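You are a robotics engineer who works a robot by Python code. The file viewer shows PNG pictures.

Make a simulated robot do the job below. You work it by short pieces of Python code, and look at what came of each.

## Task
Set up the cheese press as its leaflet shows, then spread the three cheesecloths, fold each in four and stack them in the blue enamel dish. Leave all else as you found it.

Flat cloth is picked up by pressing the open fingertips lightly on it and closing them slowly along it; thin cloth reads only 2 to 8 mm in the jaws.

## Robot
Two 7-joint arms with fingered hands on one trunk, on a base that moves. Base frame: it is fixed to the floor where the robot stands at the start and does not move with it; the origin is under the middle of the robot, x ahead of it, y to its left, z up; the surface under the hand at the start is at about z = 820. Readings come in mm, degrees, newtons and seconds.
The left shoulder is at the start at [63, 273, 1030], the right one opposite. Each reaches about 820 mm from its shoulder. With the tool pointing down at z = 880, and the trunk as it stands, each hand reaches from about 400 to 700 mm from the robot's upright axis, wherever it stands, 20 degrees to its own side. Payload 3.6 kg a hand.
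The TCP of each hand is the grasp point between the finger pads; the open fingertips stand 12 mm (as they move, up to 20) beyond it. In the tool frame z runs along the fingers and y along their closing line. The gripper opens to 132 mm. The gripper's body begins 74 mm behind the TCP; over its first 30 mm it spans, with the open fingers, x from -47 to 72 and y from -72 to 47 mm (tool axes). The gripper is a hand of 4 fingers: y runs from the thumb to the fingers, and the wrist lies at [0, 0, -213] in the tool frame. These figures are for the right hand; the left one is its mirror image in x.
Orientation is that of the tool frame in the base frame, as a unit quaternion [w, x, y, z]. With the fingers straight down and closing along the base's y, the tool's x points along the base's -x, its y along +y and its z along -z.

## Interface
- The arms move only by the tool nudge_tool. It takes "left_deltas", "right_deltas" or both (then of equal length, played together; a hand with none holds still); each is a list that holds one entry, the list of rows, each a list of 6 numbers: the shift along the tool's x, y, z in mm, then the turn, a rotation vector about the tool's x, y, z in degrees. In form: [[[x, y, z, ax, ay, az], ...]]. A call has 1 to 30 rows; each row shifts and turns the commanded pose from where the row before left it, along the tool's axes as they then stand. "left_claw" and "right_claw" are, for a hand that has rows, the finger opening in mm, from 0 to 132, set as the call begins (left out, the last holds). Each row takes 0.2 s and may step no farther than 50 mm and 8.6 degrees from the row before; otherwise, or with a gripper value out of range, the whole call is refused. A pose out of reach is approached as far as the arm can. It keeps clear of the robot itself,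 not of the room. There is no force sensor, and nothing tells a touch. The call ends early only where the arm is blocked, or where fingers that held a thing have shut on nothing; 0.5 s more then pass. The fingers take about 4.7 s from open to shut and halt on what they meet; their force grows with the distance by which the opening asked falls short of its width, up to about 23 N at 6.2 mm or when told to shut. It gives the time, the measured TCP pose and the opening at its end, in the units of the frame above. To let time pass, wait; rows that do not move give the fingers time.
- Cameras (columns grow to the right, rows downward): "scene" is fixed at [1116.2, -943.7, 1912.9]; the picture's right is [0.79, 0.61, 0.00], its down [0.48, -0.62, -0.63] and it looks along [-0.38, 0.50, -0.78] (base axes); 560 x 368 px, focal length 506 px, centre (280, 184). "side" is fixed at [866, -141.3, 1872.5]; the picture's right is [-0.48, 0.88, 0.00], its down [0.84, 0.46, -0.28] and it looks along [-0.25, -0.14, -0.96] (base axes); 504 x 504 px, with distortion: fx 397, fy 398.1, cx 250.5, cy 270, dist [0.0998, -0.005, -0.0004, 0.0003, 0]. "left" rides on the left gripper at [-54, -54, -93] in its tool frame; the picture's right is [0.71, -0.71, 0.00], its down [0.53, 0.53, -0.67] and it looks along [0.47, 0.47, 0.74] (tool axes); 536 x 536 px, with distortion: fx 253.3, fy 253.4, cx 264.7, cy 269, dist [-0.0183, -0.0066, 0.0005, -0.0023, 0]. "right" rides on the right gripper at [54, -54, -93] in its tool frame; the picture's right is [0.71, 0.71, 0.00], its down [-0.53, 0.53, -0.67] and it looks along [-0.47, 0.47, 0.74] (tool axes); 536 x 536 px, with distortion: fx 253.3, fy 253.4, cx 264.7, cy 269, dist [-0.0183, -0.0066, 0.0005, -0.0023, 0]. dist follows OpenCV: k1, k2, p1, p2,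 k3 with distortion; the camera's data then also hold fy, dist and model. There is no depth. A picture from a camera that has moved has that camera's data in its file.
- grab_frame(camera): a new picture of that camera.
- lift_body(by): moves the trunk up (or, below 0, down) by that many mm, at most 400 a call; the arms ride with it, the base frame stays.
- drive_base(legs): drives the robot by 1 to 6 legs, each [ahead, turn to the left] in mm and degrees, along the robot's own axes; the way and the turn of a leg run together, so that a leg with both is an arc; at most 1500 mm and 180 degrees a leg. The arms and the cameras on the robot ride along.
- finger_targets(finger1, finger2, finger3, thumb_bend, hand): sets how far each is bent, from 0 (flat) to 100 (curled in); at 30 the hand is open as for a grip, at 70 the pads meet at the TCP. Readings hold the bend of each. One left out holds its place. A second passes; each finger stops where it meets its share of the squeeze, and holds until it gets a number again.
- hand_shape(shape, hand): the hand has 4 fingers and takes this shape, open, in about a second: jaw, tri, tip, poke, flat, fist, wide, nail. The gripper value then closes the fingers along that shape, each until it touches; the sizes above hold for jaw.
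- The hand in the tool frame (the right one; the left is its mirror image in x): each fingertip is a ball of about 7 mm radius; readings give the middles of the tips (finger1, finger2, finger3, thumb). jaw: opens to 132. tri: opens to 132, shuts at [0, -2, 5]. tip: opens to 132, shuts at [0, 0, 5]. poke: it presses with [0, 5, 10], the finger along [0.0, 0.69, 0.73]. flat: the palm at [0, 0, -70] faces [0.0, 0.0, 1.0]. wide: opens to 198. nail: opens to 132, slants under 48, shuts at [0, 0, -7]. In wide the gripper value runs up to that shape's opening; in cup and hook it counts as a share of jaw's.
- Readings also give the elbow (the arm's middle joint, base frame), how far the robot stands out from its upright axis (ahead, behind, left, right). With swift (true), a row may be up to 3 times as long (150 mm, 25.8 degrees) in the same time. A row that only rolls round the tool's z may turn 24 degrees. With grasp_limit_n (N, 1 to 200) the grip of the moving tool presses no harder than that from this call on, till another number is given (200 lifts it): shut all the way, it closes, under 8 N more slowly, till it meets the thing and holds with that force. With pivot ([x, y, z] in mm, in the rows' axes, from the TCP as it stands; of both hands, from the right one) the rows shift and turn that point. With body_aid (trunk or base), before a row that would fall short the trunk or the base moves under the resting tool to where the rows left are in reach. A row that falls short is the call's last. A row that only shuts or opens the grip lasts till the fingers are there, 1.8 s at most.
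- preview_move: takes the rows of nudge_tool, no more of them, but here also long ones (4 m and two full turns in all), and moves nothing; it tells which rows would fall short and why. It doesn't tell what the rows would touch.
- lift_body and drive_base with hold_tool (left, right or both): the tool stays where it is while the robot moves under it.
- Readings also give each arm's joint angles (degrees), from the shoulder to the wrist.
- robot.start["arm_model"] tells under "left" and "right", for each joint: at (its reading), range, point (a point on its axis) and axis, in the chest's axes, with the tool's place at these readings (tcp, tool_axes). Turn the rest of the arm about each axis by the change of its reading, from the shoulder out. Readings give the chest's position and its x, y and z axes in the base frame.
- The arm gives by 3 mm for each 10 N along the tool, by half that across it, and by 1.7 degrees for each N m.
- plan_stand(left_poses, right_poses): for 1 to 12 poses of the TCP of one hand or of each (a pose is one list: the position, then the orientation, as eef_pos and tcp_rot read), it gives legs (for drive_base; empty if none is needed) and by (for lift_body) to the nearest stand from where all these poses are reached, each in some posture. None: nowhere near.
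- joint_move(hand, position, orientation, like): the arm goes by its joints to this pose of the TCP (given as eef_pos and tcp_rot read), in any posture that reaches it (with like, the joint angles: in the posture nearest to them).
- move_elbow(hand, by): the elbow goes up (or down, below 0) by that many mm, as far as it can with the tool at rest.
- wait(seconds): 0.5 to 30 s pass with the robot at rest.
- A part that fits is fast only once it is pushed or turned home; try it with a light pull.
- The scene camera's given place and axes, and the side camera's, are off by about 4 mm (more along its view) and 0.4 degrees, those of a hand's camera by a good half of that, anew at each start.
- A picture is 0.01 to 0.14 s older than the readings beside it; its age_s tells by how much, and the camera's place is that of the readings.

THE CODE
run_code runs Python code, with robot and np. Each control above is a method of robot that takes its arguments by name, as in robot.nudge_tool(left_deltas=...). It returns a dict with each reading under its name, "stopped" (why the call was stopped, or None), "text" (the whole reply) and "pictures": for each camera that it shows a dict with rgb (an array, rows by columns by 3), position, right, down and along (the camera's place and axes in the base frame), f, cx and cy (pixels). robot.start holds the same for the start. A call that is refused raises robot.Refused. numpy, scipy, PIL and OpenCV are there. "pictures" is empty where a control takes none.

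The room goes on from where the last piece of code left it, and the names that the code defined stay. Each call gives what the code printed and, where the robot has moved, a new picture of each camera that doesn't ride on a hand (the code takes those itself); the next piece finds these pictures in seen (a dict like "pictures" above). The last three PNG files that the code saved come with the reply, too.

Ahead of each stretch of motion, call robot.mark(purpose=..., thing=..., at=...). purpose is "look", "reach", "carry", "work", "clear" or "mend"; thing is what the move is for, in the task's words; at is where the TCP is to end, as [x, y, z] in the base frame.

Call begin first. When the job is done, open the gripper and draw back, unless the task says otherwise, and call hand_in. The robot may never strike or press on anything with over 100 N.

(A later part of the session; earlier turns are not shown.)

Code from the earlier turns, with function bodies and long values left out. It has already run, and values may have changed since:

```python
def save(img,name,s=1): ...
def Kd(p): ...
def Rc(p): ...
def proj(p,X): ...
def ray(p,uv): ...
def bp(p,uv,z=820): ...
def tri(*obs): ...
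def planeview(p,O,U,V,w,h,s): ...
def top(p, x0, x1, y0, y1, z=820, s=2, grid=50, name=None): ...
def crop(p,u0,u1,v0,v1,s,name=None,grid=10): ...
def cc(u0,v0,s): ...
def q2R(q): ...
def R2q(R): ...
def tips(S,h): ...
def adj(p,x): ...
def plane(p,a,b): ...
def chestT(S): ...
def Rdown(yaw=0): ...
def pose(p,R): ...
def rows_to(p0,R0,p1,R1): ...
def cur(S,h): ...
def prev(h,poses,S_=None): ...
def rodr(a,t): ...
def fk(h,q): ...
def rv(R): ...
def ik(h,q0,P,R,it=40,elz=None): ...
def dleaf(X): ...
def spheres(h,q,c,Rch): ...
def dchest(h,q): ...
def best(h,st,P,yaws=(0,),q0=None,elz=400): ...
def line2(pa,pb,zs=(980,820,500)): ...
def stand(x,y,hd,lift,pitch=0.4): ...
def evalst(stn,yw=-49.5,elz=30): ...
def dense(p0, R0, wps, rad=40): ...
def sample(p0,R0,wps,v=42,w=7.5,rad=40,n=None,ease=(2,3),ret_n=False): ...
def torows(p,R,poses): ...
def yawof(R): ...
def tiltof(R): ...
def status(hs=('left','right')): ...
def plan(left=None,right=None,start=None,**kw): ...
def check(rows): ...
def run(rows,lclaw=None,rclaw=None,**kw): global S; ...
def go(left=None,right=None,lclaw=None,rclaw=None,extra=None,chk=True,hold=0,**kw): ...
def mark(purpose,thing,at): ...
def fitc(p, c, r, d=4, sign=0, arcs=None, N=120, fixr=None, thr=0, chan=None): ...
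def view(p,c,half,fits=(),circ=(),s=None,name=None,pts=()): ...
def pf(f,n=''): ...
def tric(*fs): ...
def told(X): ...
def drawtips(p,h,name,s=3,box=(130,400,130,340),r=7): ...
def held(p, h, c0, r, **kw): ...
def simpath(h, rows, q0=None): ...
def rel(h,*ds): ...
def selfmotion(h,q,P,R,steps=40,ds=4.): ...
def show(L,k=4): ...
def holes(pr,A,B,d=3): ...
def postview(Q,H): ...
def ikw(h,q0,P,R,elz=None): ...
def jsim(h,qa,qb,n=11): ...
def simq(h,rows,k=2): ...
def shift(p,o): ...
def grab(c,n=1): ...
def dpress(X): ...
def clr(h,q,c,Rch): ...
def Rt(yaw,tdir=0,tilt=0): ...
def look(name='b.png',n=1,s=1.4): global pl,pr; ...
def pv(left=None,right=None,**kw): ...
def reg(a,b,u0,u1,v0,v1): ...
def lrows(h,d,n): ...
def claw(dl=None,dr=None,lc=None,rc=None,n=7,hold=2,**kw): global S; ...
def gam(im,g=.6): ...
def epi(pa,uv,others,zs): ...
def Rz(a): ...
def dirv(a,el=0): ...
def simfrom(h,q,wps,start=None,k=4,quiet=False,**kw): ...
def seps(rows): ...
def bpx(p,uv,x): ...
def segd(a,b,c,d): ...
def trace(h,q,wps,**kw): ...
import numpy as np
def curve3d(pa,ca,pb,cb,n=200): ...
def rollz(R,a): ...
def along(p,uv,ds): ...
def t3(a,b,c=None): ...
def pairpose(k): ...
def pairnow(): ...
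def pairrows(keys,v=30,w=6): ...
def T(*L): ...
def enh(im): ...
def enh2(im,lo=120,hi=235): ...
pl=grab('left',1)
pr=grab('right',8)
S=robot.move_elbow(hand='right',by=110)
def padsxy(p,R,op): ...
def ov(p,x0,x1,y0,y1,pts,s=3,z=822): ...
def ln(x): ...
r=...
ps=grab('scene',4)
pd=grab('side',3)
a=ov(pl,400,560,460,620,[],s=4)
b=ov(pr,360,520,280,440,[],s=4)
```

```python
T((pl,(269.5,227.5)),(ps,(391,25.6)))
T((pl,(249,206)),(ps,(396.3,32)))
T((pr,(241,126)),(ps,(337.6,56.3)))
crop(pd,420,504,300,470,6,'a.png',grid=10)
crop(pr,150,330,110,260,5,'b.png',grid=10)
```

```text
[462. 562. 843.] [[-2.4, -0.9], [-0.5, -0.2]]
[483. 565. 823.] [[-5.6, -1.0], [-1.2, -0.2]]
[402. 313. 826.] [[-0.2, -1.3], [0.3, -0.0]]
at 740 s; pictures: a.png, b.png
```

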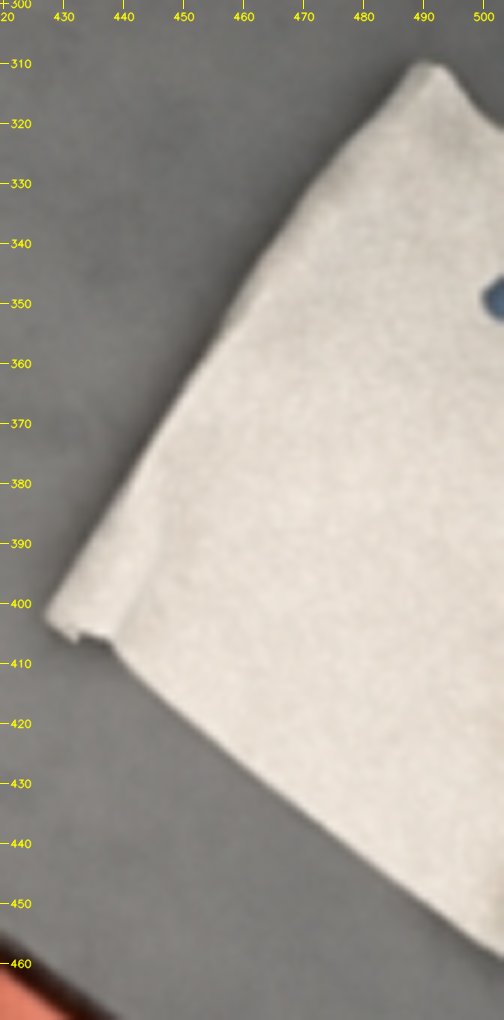

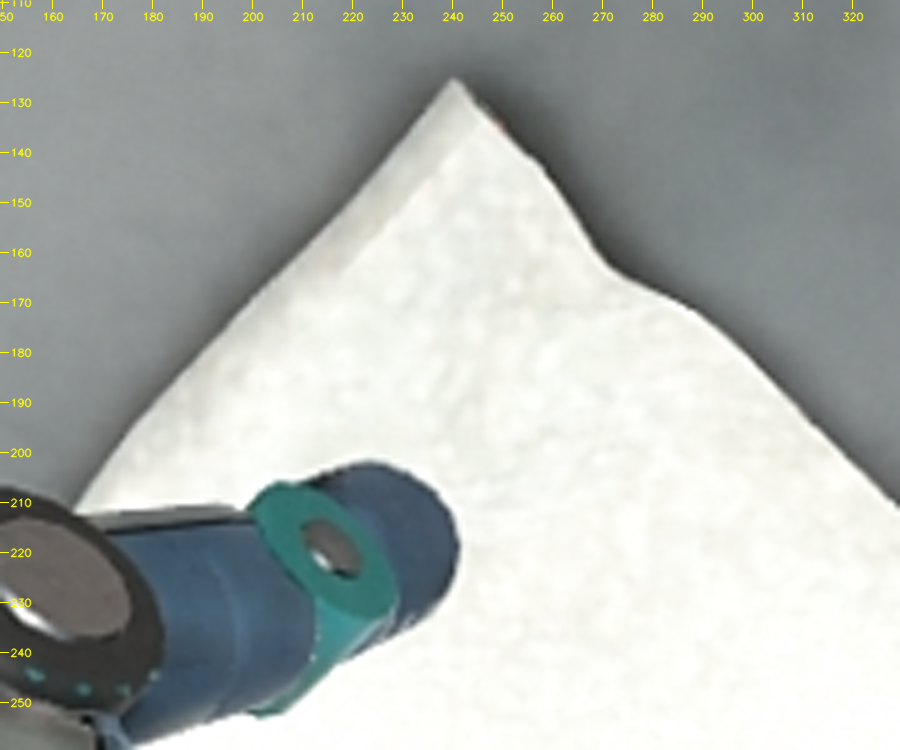

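```python
mark('reach','white cheesecloth',[424,344,832])
r=pv(left=[((464,527,870),Rdown(-12)),((464,527,832),Rdown(-12))],right=[((424,344,870),Rdown(-12)),((424,344,831.5),Rdown(-12))],v=16)
simq('right',r['right'],3)
run(r); status(); look(n=2)
```

```text
8 every row is in reach
[425 346 914] [101   7 -80  84  96 -82  12] [ 389   62 1165] 113 0
[424 344 872] [ 98   6 -84  84  93 -78  11] [ 390   62 1142] 89 0
[424 344 836] [ 95   4 -87  82  90 -75  11] [ 389   66 1121] 66 0
[424 344 831] [ 94   4 -88  82  90 -75  11] [ 389   66 1118] 63 0
left [463.7 527.2 833.9] yaw -12.4 tilt [-0.1  0.5] open 37.9 q [ 76  76 -89 127 -98  69 -26] elb [ 372  779 1155] leafclr 293
right [423.7 344.2 833.3] yaw -12.3 tilt [0.4 0.1] open 38.1 q [ 95   4 -88  83  90 -75  12] elb [ 389   67 1122] leafclr 66
t 742.6 base [71.0, 286.3, -7.8] chest [79.6, 282.2, 1117.0] stopped None
at 743 s; pictures: scene, side, b.png
```

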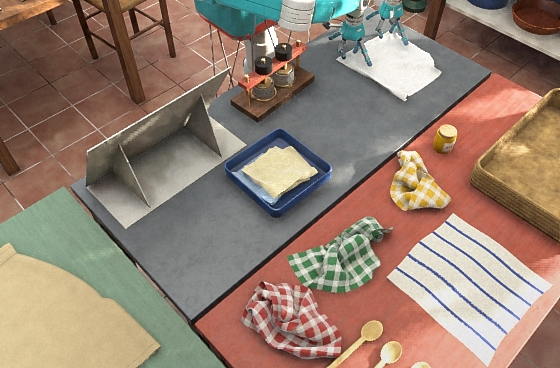

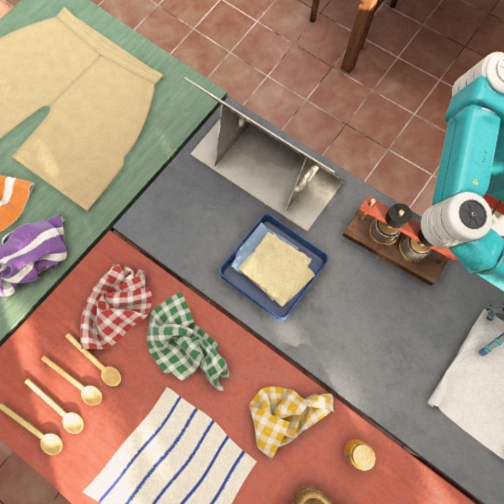

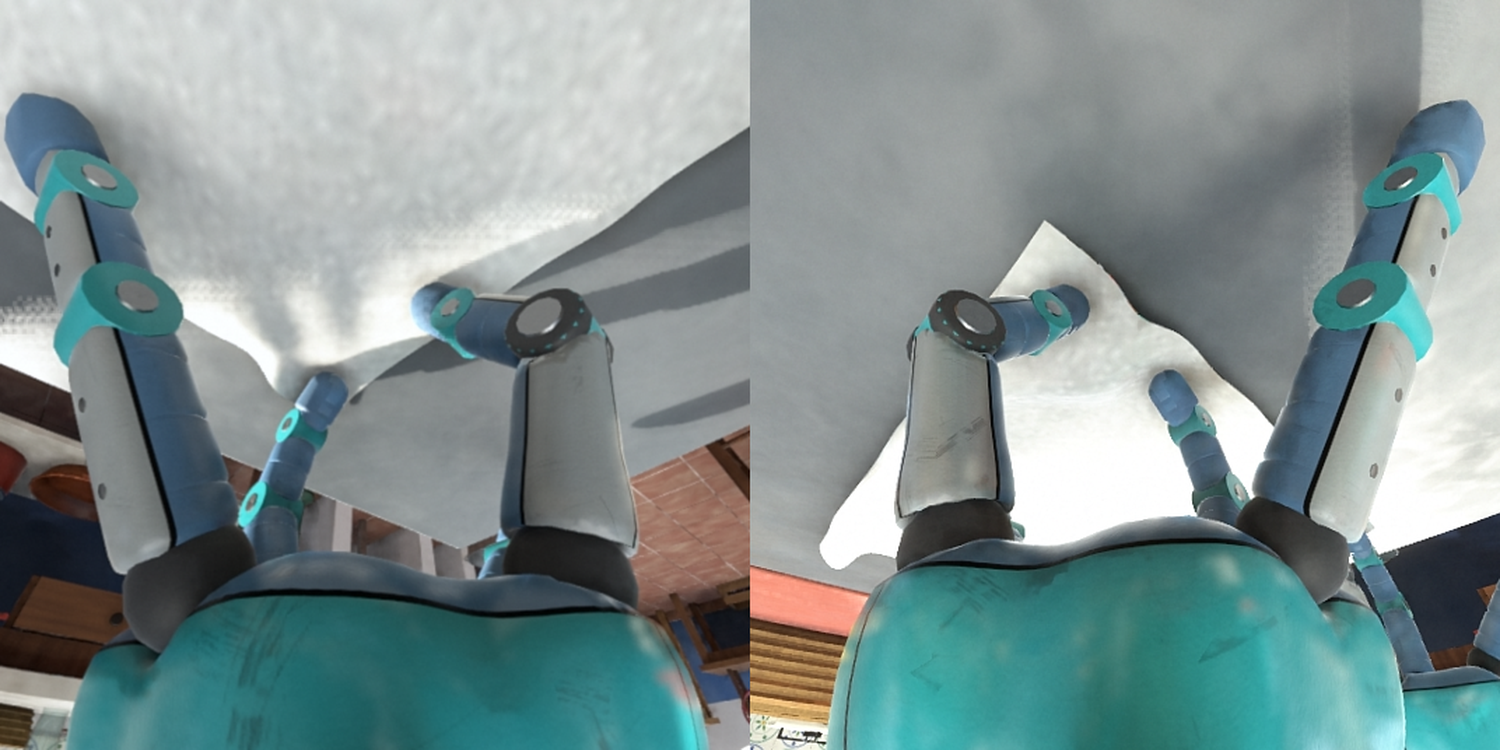

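```python
pads0={h:tips(S,h)[[1,3]].round(1) for h in('left','right')}; print(pads0)
a=ov(pl,420,540,480,600,[],s=4); b=ov(pr,380,500,280,400,[],s=4); save(np.hstack([a,b]),'a.png')
mark('work','white cheesecloth',[427,357,832])
claw([-3,-13,-0.3],[3,13,-0.3],lc=0,rc=0,n=7,hold=3)
look(n=2)
a=crop(pl,190,350,180,340,4,'c.png',grid=0)
print(np.round(pairnow(),1))
```

```text
{'left': array([[469.8, 551. , 828.2],
       [458.7, 503.2, 828.4]]), 'right': array([[429.1, 368.3, 828.3],
       [417.6, 319.9, 828.1]])}
left [462.7 518.2 835.8] yaw -12.4 tilt [0.  0.3] open 0.0 q [ 76  74 -88 128 -98  70 -24] elb [ 377  774 1154] leafclr 284
right [425.7 353.5 836.8] yaw -12.2 tilt [0.1 0.6] open 0.0 q [ 95   3 -87  80  91 -75  10] elb [ 388   73 1122] leafclr 69
t 744.4 base [71.0, 286.3, -7.8] chest [79.4, 282.2, 1116.9] stopped stopped in row 5 (right hand): the held thing left the tool; the commanded pose is now the measured one
[ 4.442e+02  4.358e+02  8.363e+02 -1.270e+01  1.688e+02 -1.000e-01
  3.000e-01  5.000e-01]
at 744 s; pictures: scene, side, a.png, b.png, c.png
```

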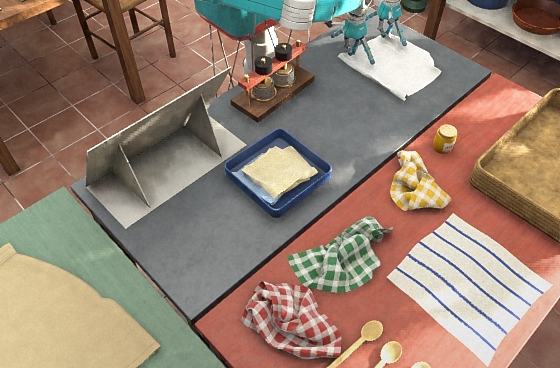

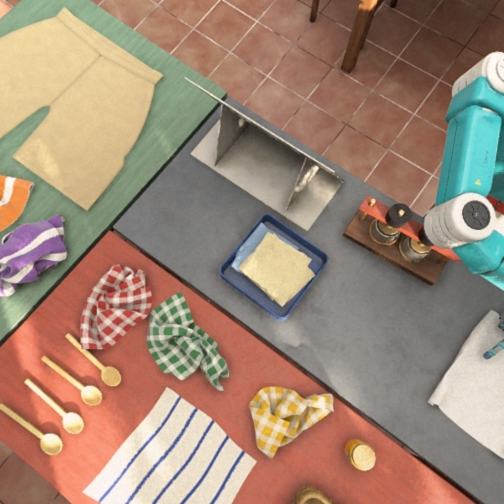

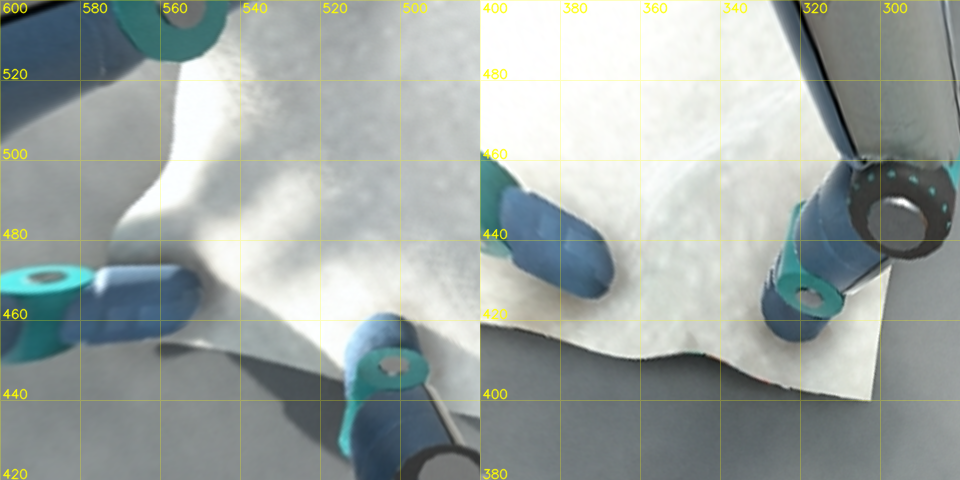

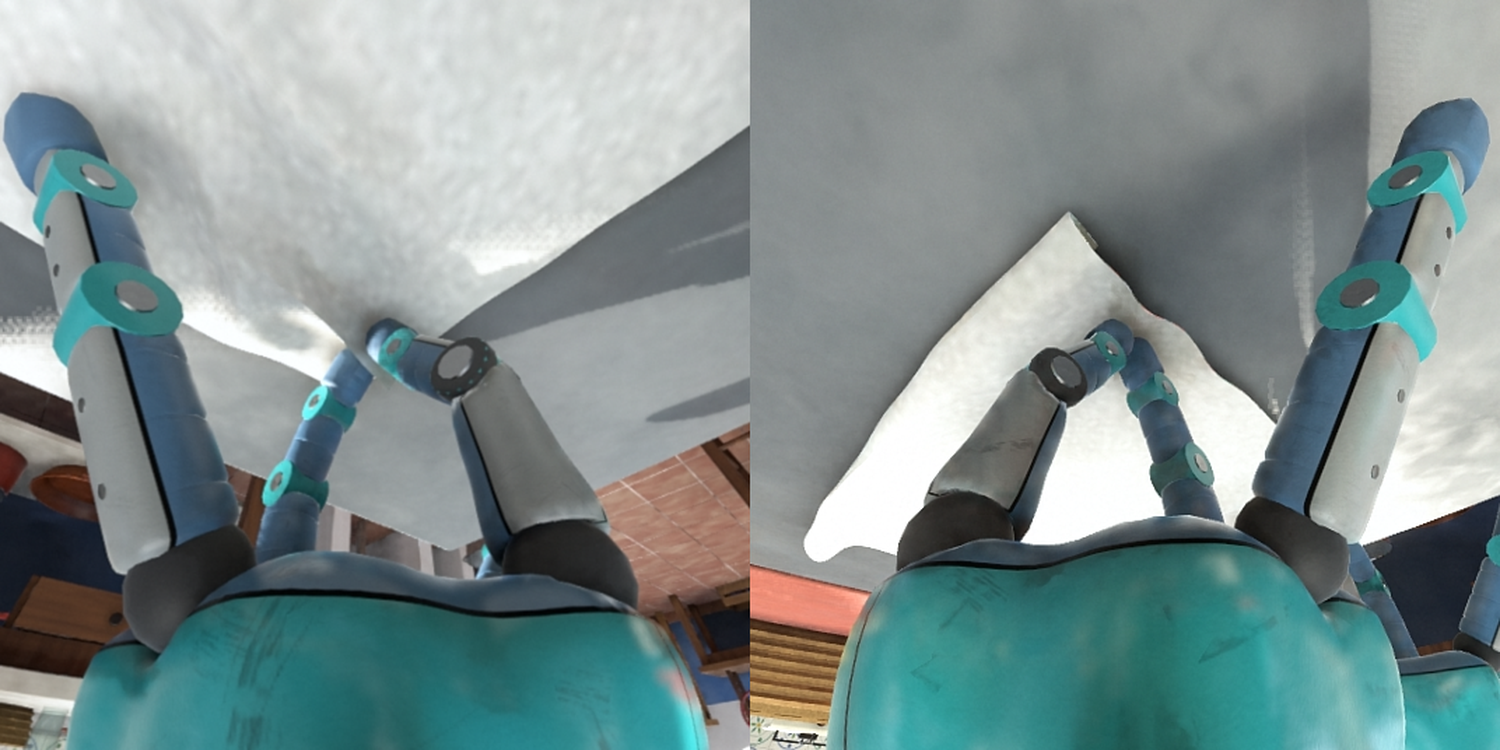

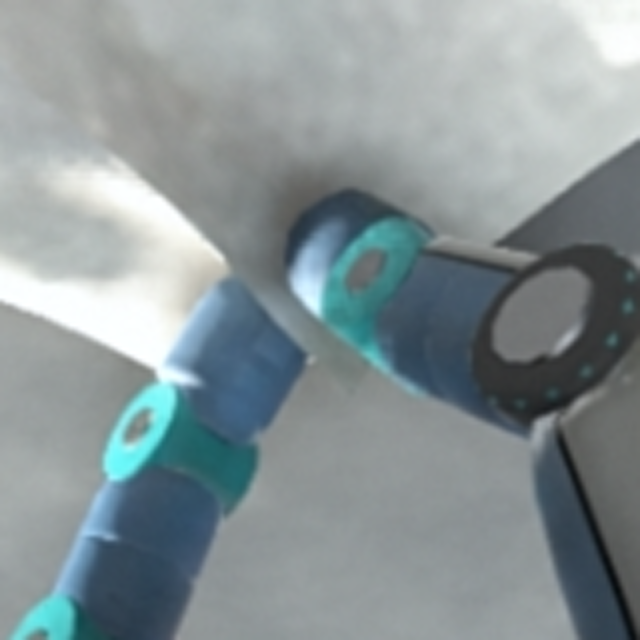

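```python
b=ov(pr,370,500,270,420,[],s=6); save(b,'a.png')
crop(pr,170,330,130,300,5,'c.png',grid=0)
print(tips(S,'right').round(1)); print({k:v for k,v in S.items() if 'bend' in k or 'finger' in k})
print(S['text'][:1500])
```

```text
[[331.5 373.4 845.7]
 [426.9 359.5 828.2]
 [519.  333.4 846.7]
 [424.6 350.5 828.5]]
{'left_bend': [8.0, 68.0, 5.0, 70.0], 'left_fingertips': [[-92.1, -0.2, -5.7], [-0.2, 9.3, 6.1], [96.9, 0.3, -10.0], [-0.2, -4.7, 6.7]], 'right_bend': [5.0, 68.0, 5.0, 70.0], 'right_fingertips': [[96.3, -0.3, -8.8], [0.1, 6.0, 8.7], [-95.4, 0.1, -10.0], [0.4, -3.2, 8.3]]}
time_s: 744.4
left_eef_pos: [462.7, 518.2, 835.8]
left_tcp_rot: [0.0, 0.108, 0.994, 0.003]
left_opening: 0.0
left_shape: tip
left_bend: [8.0, 68.0, 5.0, 70.0]
left_fingertips: [[-92.1, -0.2, -5.7], [-0.2, 9.3, 6.1], [96.9, 0.3, -10.0], [-0.2, -4.7, 6.7]]
left_joint angles: [76.4, 74.4, -88.4, 127.5, -98.4, 70.0, -24.5]
left_elbow: [377.0, 773.9, 1153.9]
right_eef_pos: [425.7, 353.5, 836.8]
right_tcp_rot: [0.0, 0.106, 0.994, 0.005]
right_opening: 0.0
right_shape: tip
right_bend: [5.0, 68.0, 5.0, 70.0]
right_fingertips: [[96.3, -0.3, -8.8], [0.1, 6.0, 8.7], [-95.4, 0.1, -10.0], [0.4, -3.2, 8.3]]
right_joint angles: [95.3, 2.6, -86.8, 80.4, 90.7, -75.2, 10.4]
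right_elbow: [387.9, 73.0, 1121.8]
left joints allow a turn about the tool's z of: [140.0, -200.0]
right joints allow a turn about the tool's z of: [160.0, -180.0]
trunk travel left (down, up): [-394.0, 282.0]
robot x, y, heading: [71.0, 286.3, -7.8]
stands out: [460.0, 260.0, 600.0, 360.0]
chest position: [79.4, 282.2, 1116.9]
chest axes: [[0.9902, -0.1336, -0.0407], [0.1338, 0.991, 0.0003], [0.0403, -0.0058, 0.9992]]
stopped in row 5 (right hand): the held thing left the tool; the commanded pose is now the measured one
at 744 s; pictures: a.png, c.png
```

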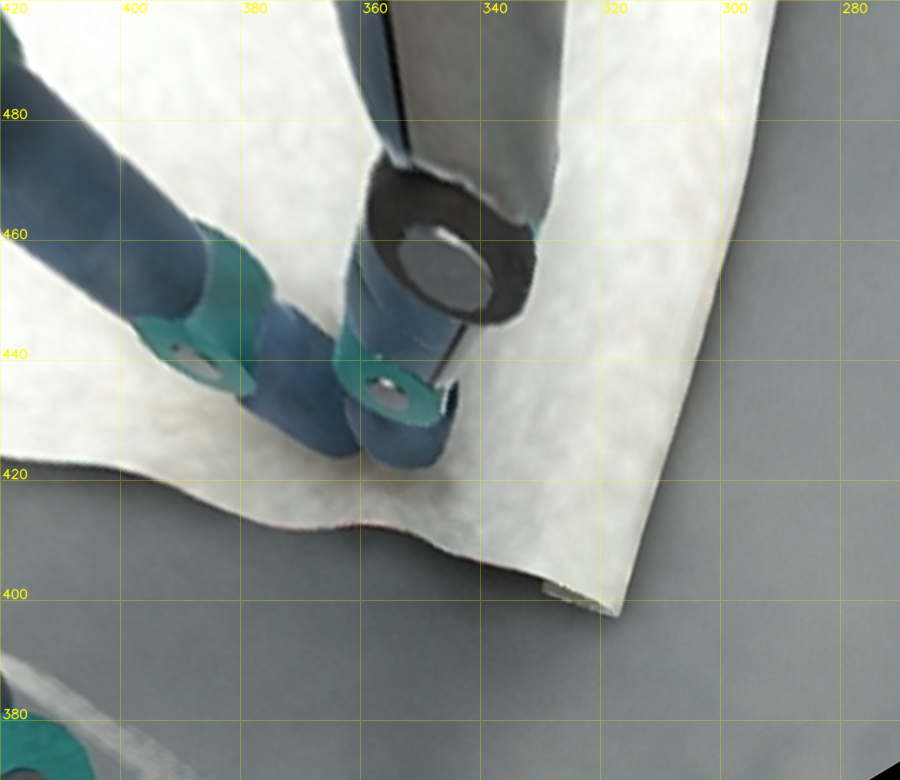

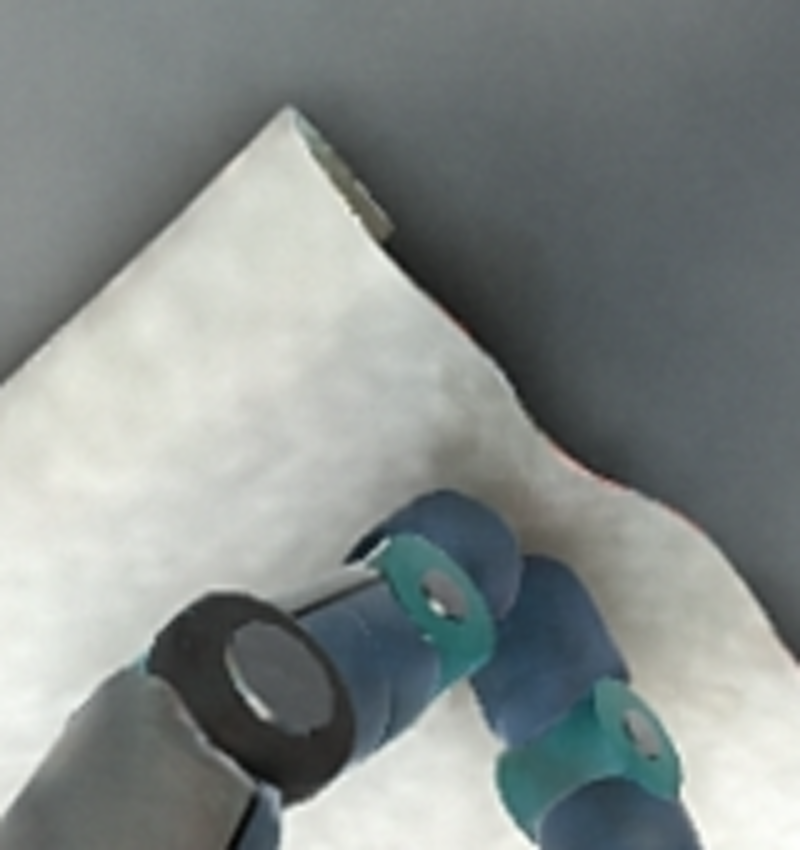

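```python
mark('mend','white cheesecloth',[419,346,831])
r=pv(right=[((424,351,850),Rdown(-13)),((419.5,346,850),Rdown(-13))],v=6)
r['right']+= [[0.]*6]*2
run(r,rclaw=43); status(['right'])
go(right=[((419.5,346,830.5),Rdown(-13))],v=8)
look(n=2); print(tips(S,'right').round(1))
b=ov(pr,370,500,270,420,[],s=6); save(b,'a.png')
```

```text
6 every row is in reach
right [419.7 345.4 846.9] yaw -13.1 tilt [-0.2 -0.1] open 42.9 q [ 96   4 -86  84  91 -77  13] elb [ 389   66 1129] leafclr 75
t 746.5 base [71.0, 286.3, -7.8] chest [80.0, 282.4, 1116.8] stopped None
right [419.3 345.9 833.6] yaw -13.1 tilt [ 0.1 -0. ] open 43.7 q [ 95   4 -87  83  90 -76  13] elb [ 389   68 1120] leafclr 65
t 747.7 base [71.0, 286.3, -7.8] chest [79.5, 282.2, 1117.0] stopped None
[[329.  366.8 840.4]
 [425.5 373.1 829.2]
 [507.2 325.  837.7]
 [412.8 316.8 829.6]]
at 748 s; pictures: scene, side, b.png, a.png
```

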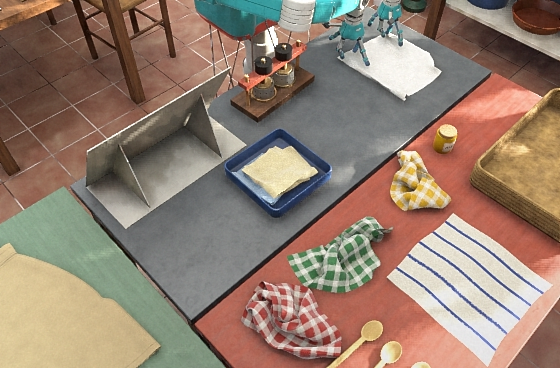

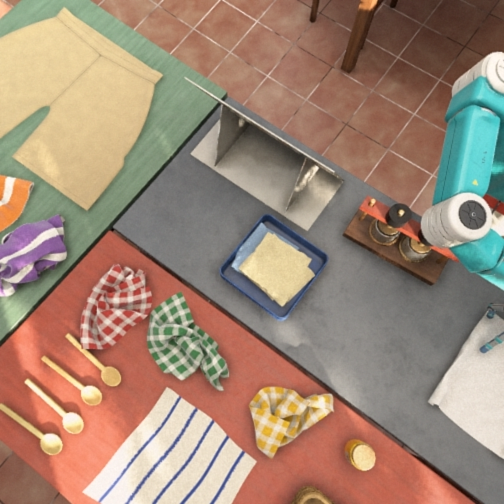

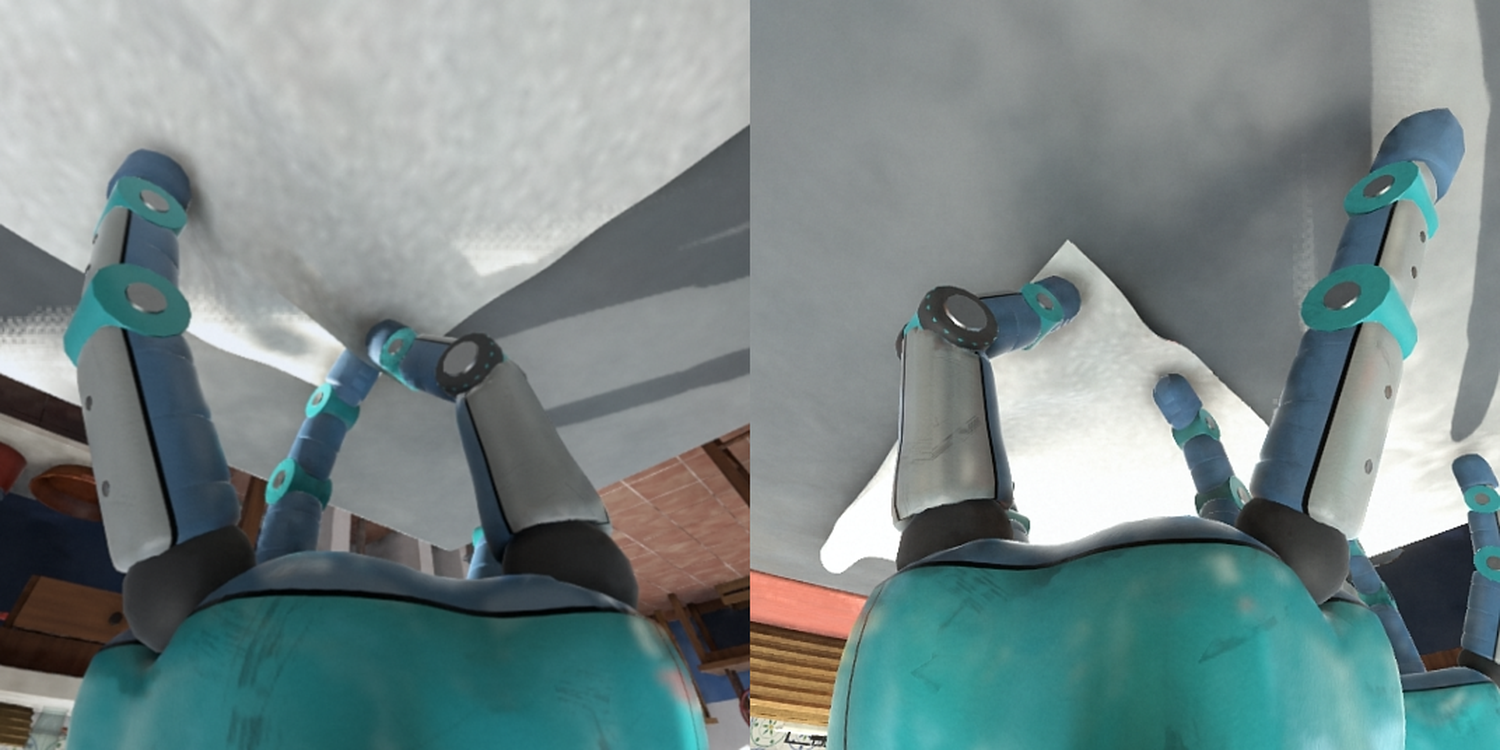

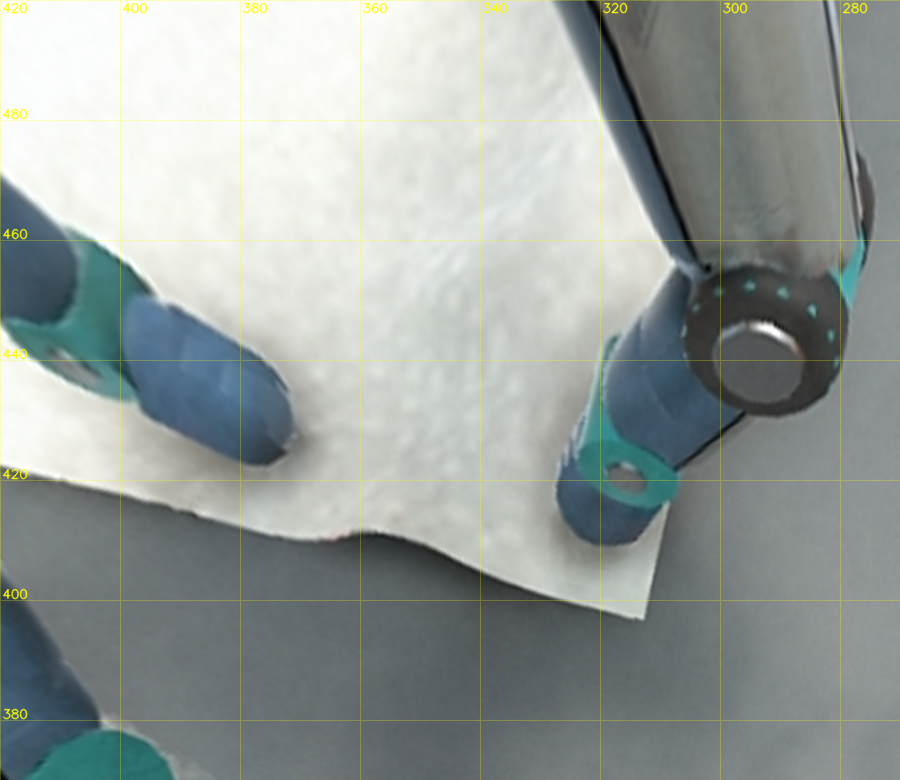

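```python
mark('mend','white cheesecloth',[423,360,832])
claw(None,[3.5,14,0],rc=0,n=8,hold=4)
look(n=2)
a=crop(pr,190,350,170,330,4,'c.png',grid=0)
print(np.round(pairnow(),1), S['right_fingertips'],S['left_fingertips'])
```

```text
right [423.  360.6 834.1] yaw -13.1 tilt [0.1 0.2] open 0.0 q [ 95   1 -86  79  90 -76  12] elb [ 386   81 1118] leafclr 65
t 750.5 base [71.0, 286.3, -7.8] chest [79.6, 282.3, 1116.9] stopped None
[442.7 439.6 834.5 -14.  162.8   0.    1.7   0.9] [[85.6, 0.1, -1.2], [-0.2, 9.4, 5.7], [-86.3, -0.1, -0.7], [0.3, -4.4, 5.3]] [[-75.3, 0.3, 3.8], [0.2, 6.5, 5.1], [75.5, -0.3, 3.3], [-0.2, -4.7, 6.7]]
at 750 s; pictures: scene, side, b.png, c.png
```

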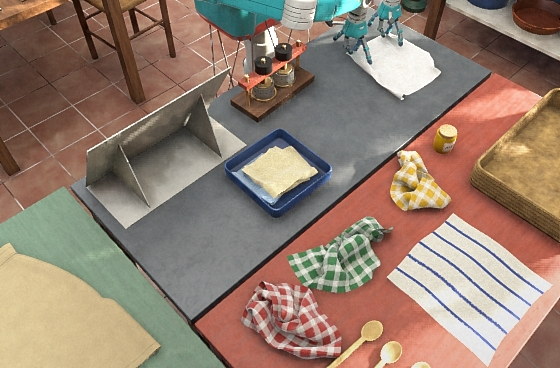

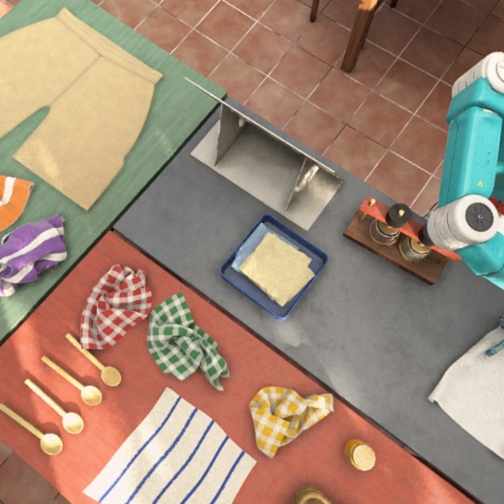

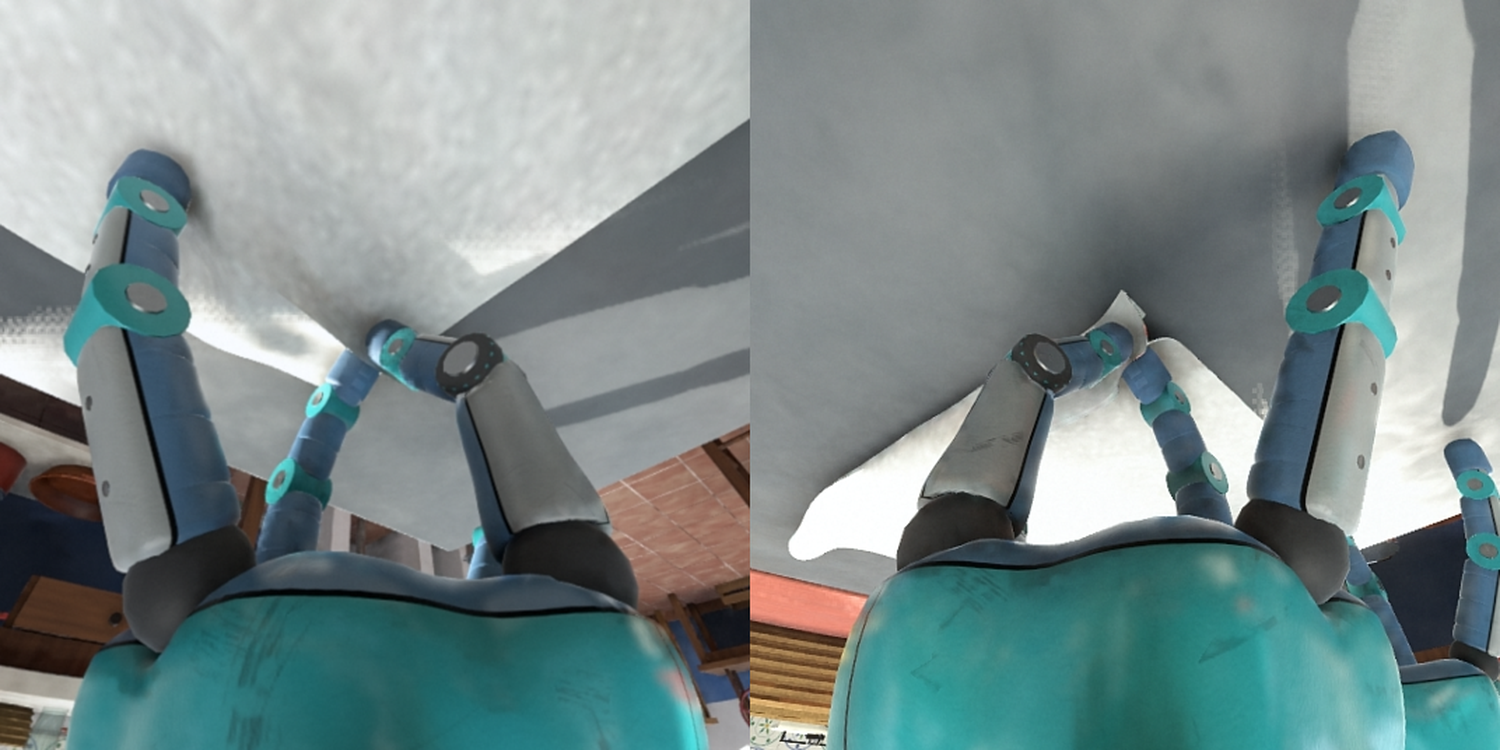

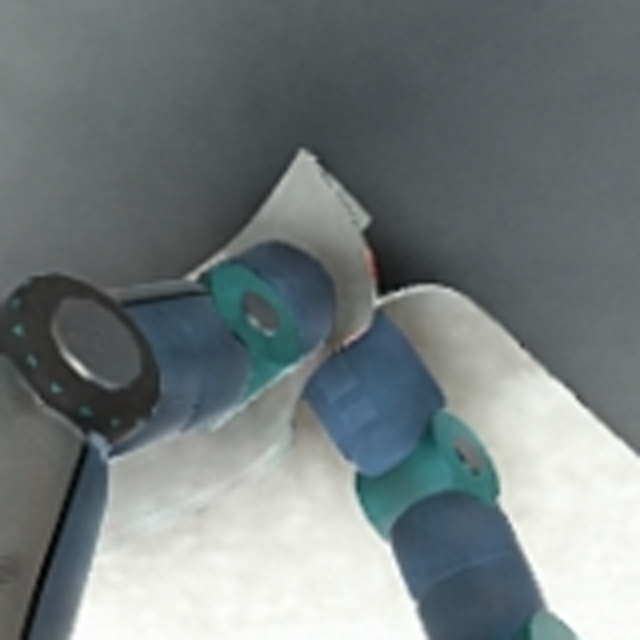

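```python
mark('work','white cheesecloth',[440,354,885])
rows=pairrows([(460,433,885,-13,160,0,0,0)],v=14)
print(check(rows)); simq('right',rows['right'],3)
run(rows); status(); look(n=2)
```

```text
(True, 'every row is in reach')
[425 360 839] [ 95   1 -86  78  91 -76  11] [ 385   81 1119] 67 0
[437 356 872] [ 98   3 -83  78  93 -79   9] [ 387   76 1138] 85 0
[442 355 885] [ 99   4 -82  78  94 -80   8] [ 387   75 1145] 92 0
left [478.4 512.  884.1] yaw -12.9 tilt [ 0.1 -0.1] open 0.0 q [ 81  76 -84 126 -90  74 -28] elb [ 375  772 1175] leafclr 286
right [442.1 354.9 881.7] yaw -13.1 tilt [-0.1 -0.5] open 0.0 q [ 98   3 -82  78  94 -81   8] elb [ 388   76 1142] leafclr 89
t 752.4 base [71.0, 286.3, -7.8] chest [80.0, 282.6, 1116.7] stopped None
at 752 s; pictures: scene, side, b.png
```

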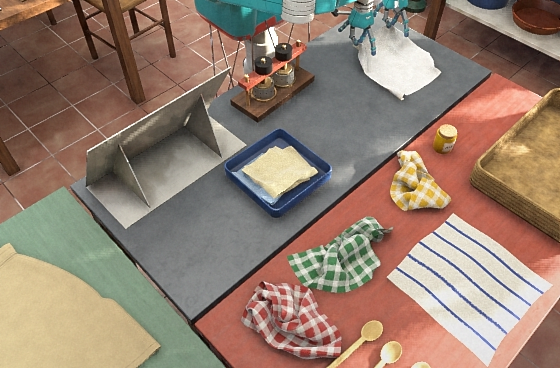

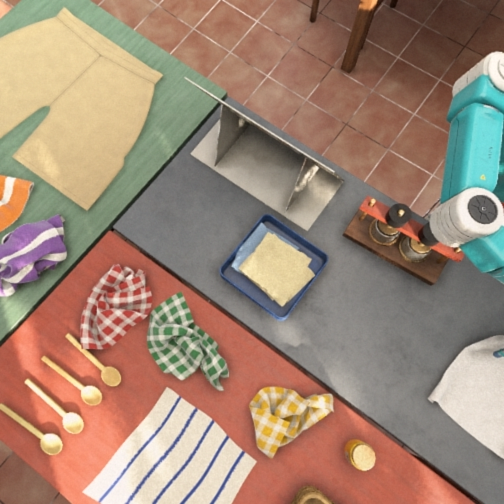

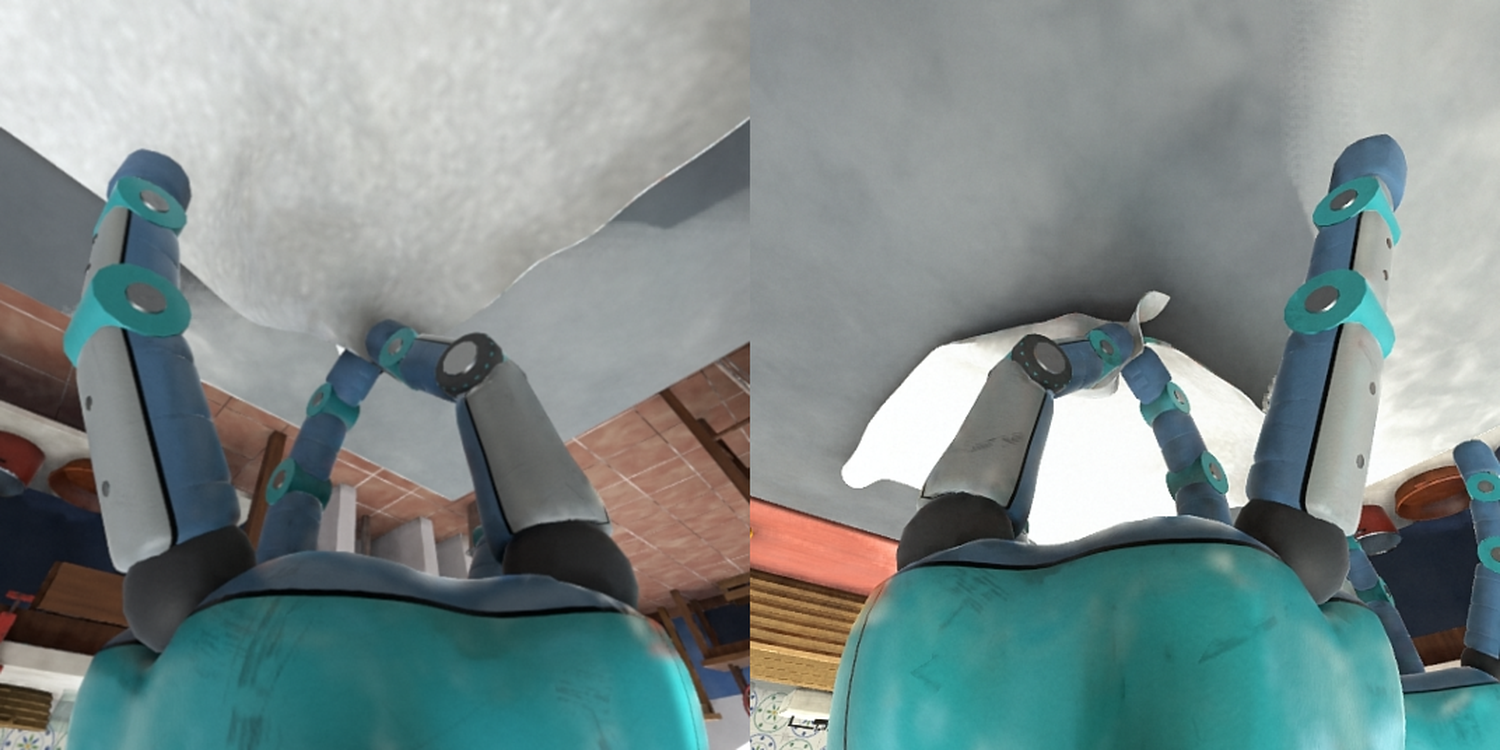

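```python
mark('work','white cheesecloth',[346,288,1135])
rows=pairrows([(490,415,990,-12,162,0,0,0),(455,390,1100,-11,164,0,0,0),(360,368,1138,-10,164,0,0,0)],v=24)
ok,t=check(rows); print(ok,t); simq('right',rows['right'],4)
if ok: run(rows); status()
look(n=2,s=1.5)
ps=grab('scene',3); crop(ps,290,410,0,80,8,'a.png',grid=10)
```

```text
True every row is in reach
[446 354 890] [ 99   4 -81  77  94 -81   7] [ 388   73 1146] 93 0
[472 340 969] [105   8 -76  74 100 -88   1] [ 387   63 1187] 134 0
[ 460  321 1059] [111  14 -69  76 106 -96   0] [ 378   46 1235] 167 0
[ 416  302 1118] [ 116   20  -64   84  112 -100    6] [ 368   23 1270] 185 0
[ 346  287 1138] [118  24 -60  98 119 -99  18] [ 358    4 1290] 194 0
left [ 374.   447.9 1137.9] yaw -10.1 tilt [-0.5  0. ] open 0.0 q [116  74 -67 127 -48  96 -10] elb [ 355  732 1300] leafclr 315
right [ 345.2  285.8 1137.7] yaw -10.0 tilt [-0.  -0.1] open 0.0 q [119  25 -60  98 120 -99  18] elb [ 356    3 1295] leafclr 197
t 756.3 base [71.0, 286.3, -7.8] chest [79.9, 282.6, 1117.0] stopped None
at 757 s; pictures: scene, side, b.png, a.png
```

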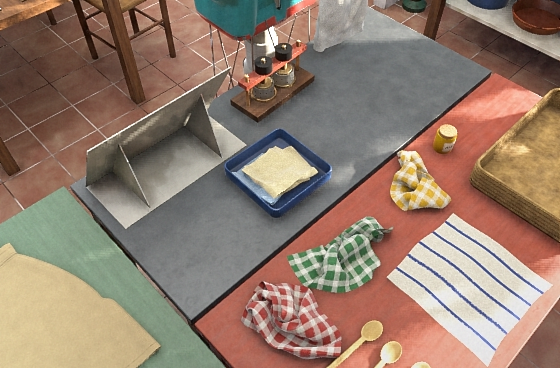

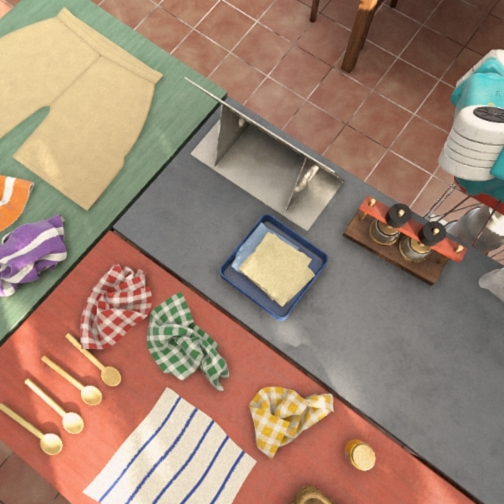

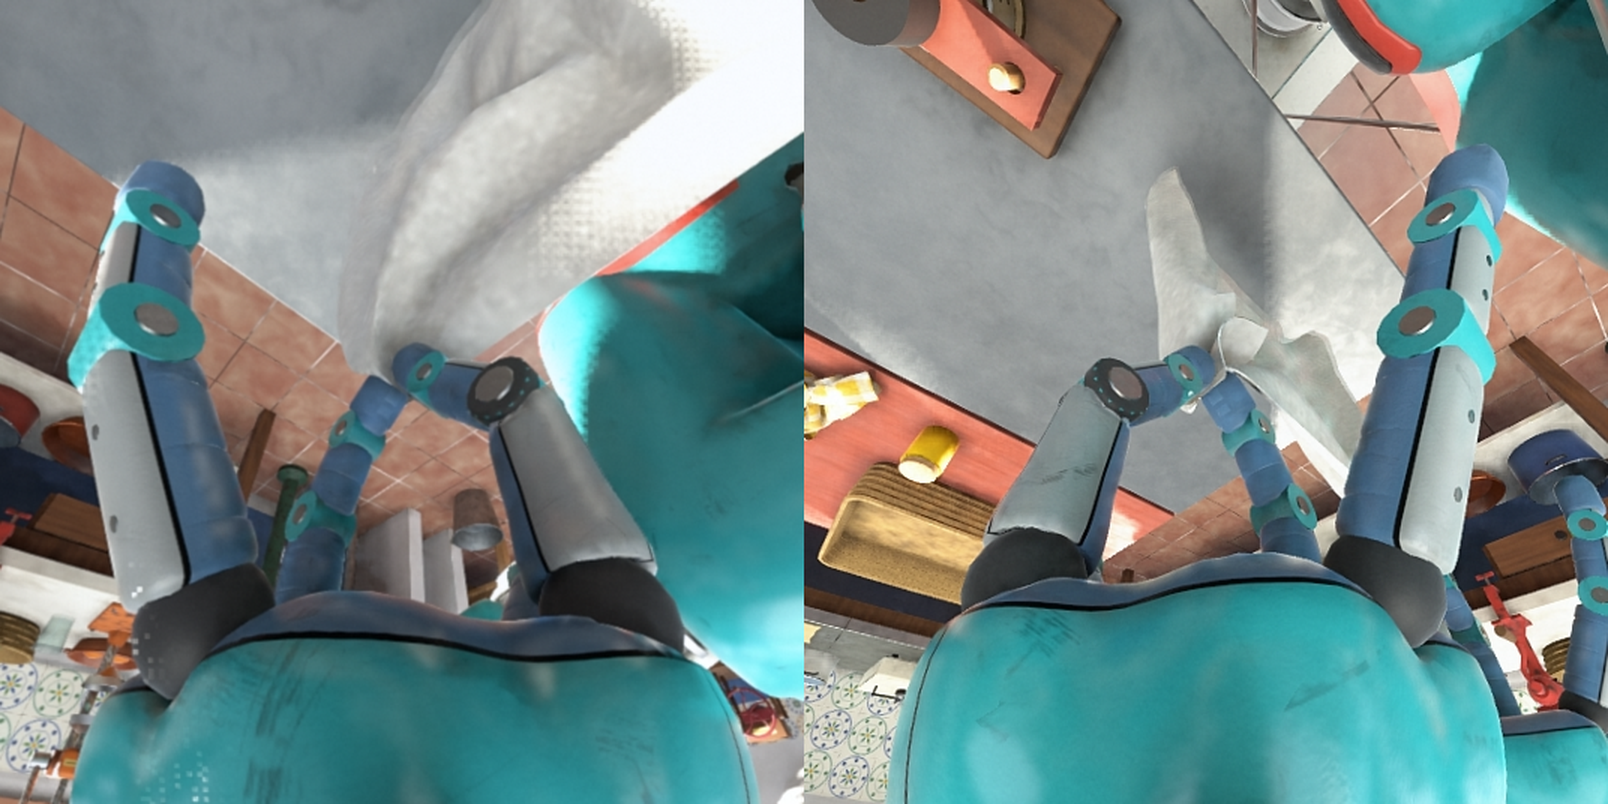

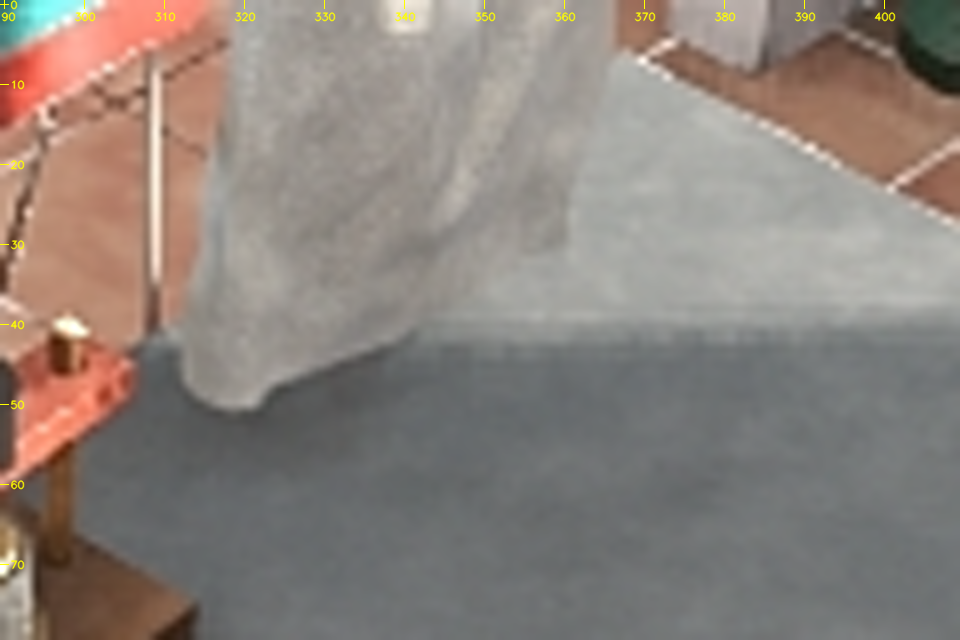

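```python
look(n=2,s=1.5)
ps=grab('scene',3); pd=grab('side',3); crop(pd,440,504,240,320,9,'c.png',grid=10); crop(ps,300,380,0,60,10,'a.png',grid=10)
for z in (840,850,860,870,880): print(z,np.round(bp(ps,(319,51),z)),np.round(bp(ps,(340,41),z)),np.round(bp(ps,(360,30),z)),np.round(bp(pr,(246,112),z)))
```

```text
840 [344. 281. 840.] [369. 373. 840.] [389. 472. 840.] [352. 260. 840.]
850 [351. 269. 850.] [376. 361. 850.] [396. 459. 850.] [350. 260. 850.]
860 [359. 258. 860.] [383. 348. 860.] [403. 446. 860.] [348. 259. 860.]
870 [366. 246. 870.] [390. 336. 870.] [409. 433. 870.] [346. 259. 870.]
880 [373. 235. 880.] [397. 324. 880.] [416. 419. 880.] [345. 258. 880.]
at 760 s; pictures: b.png, c.png, a.png
```

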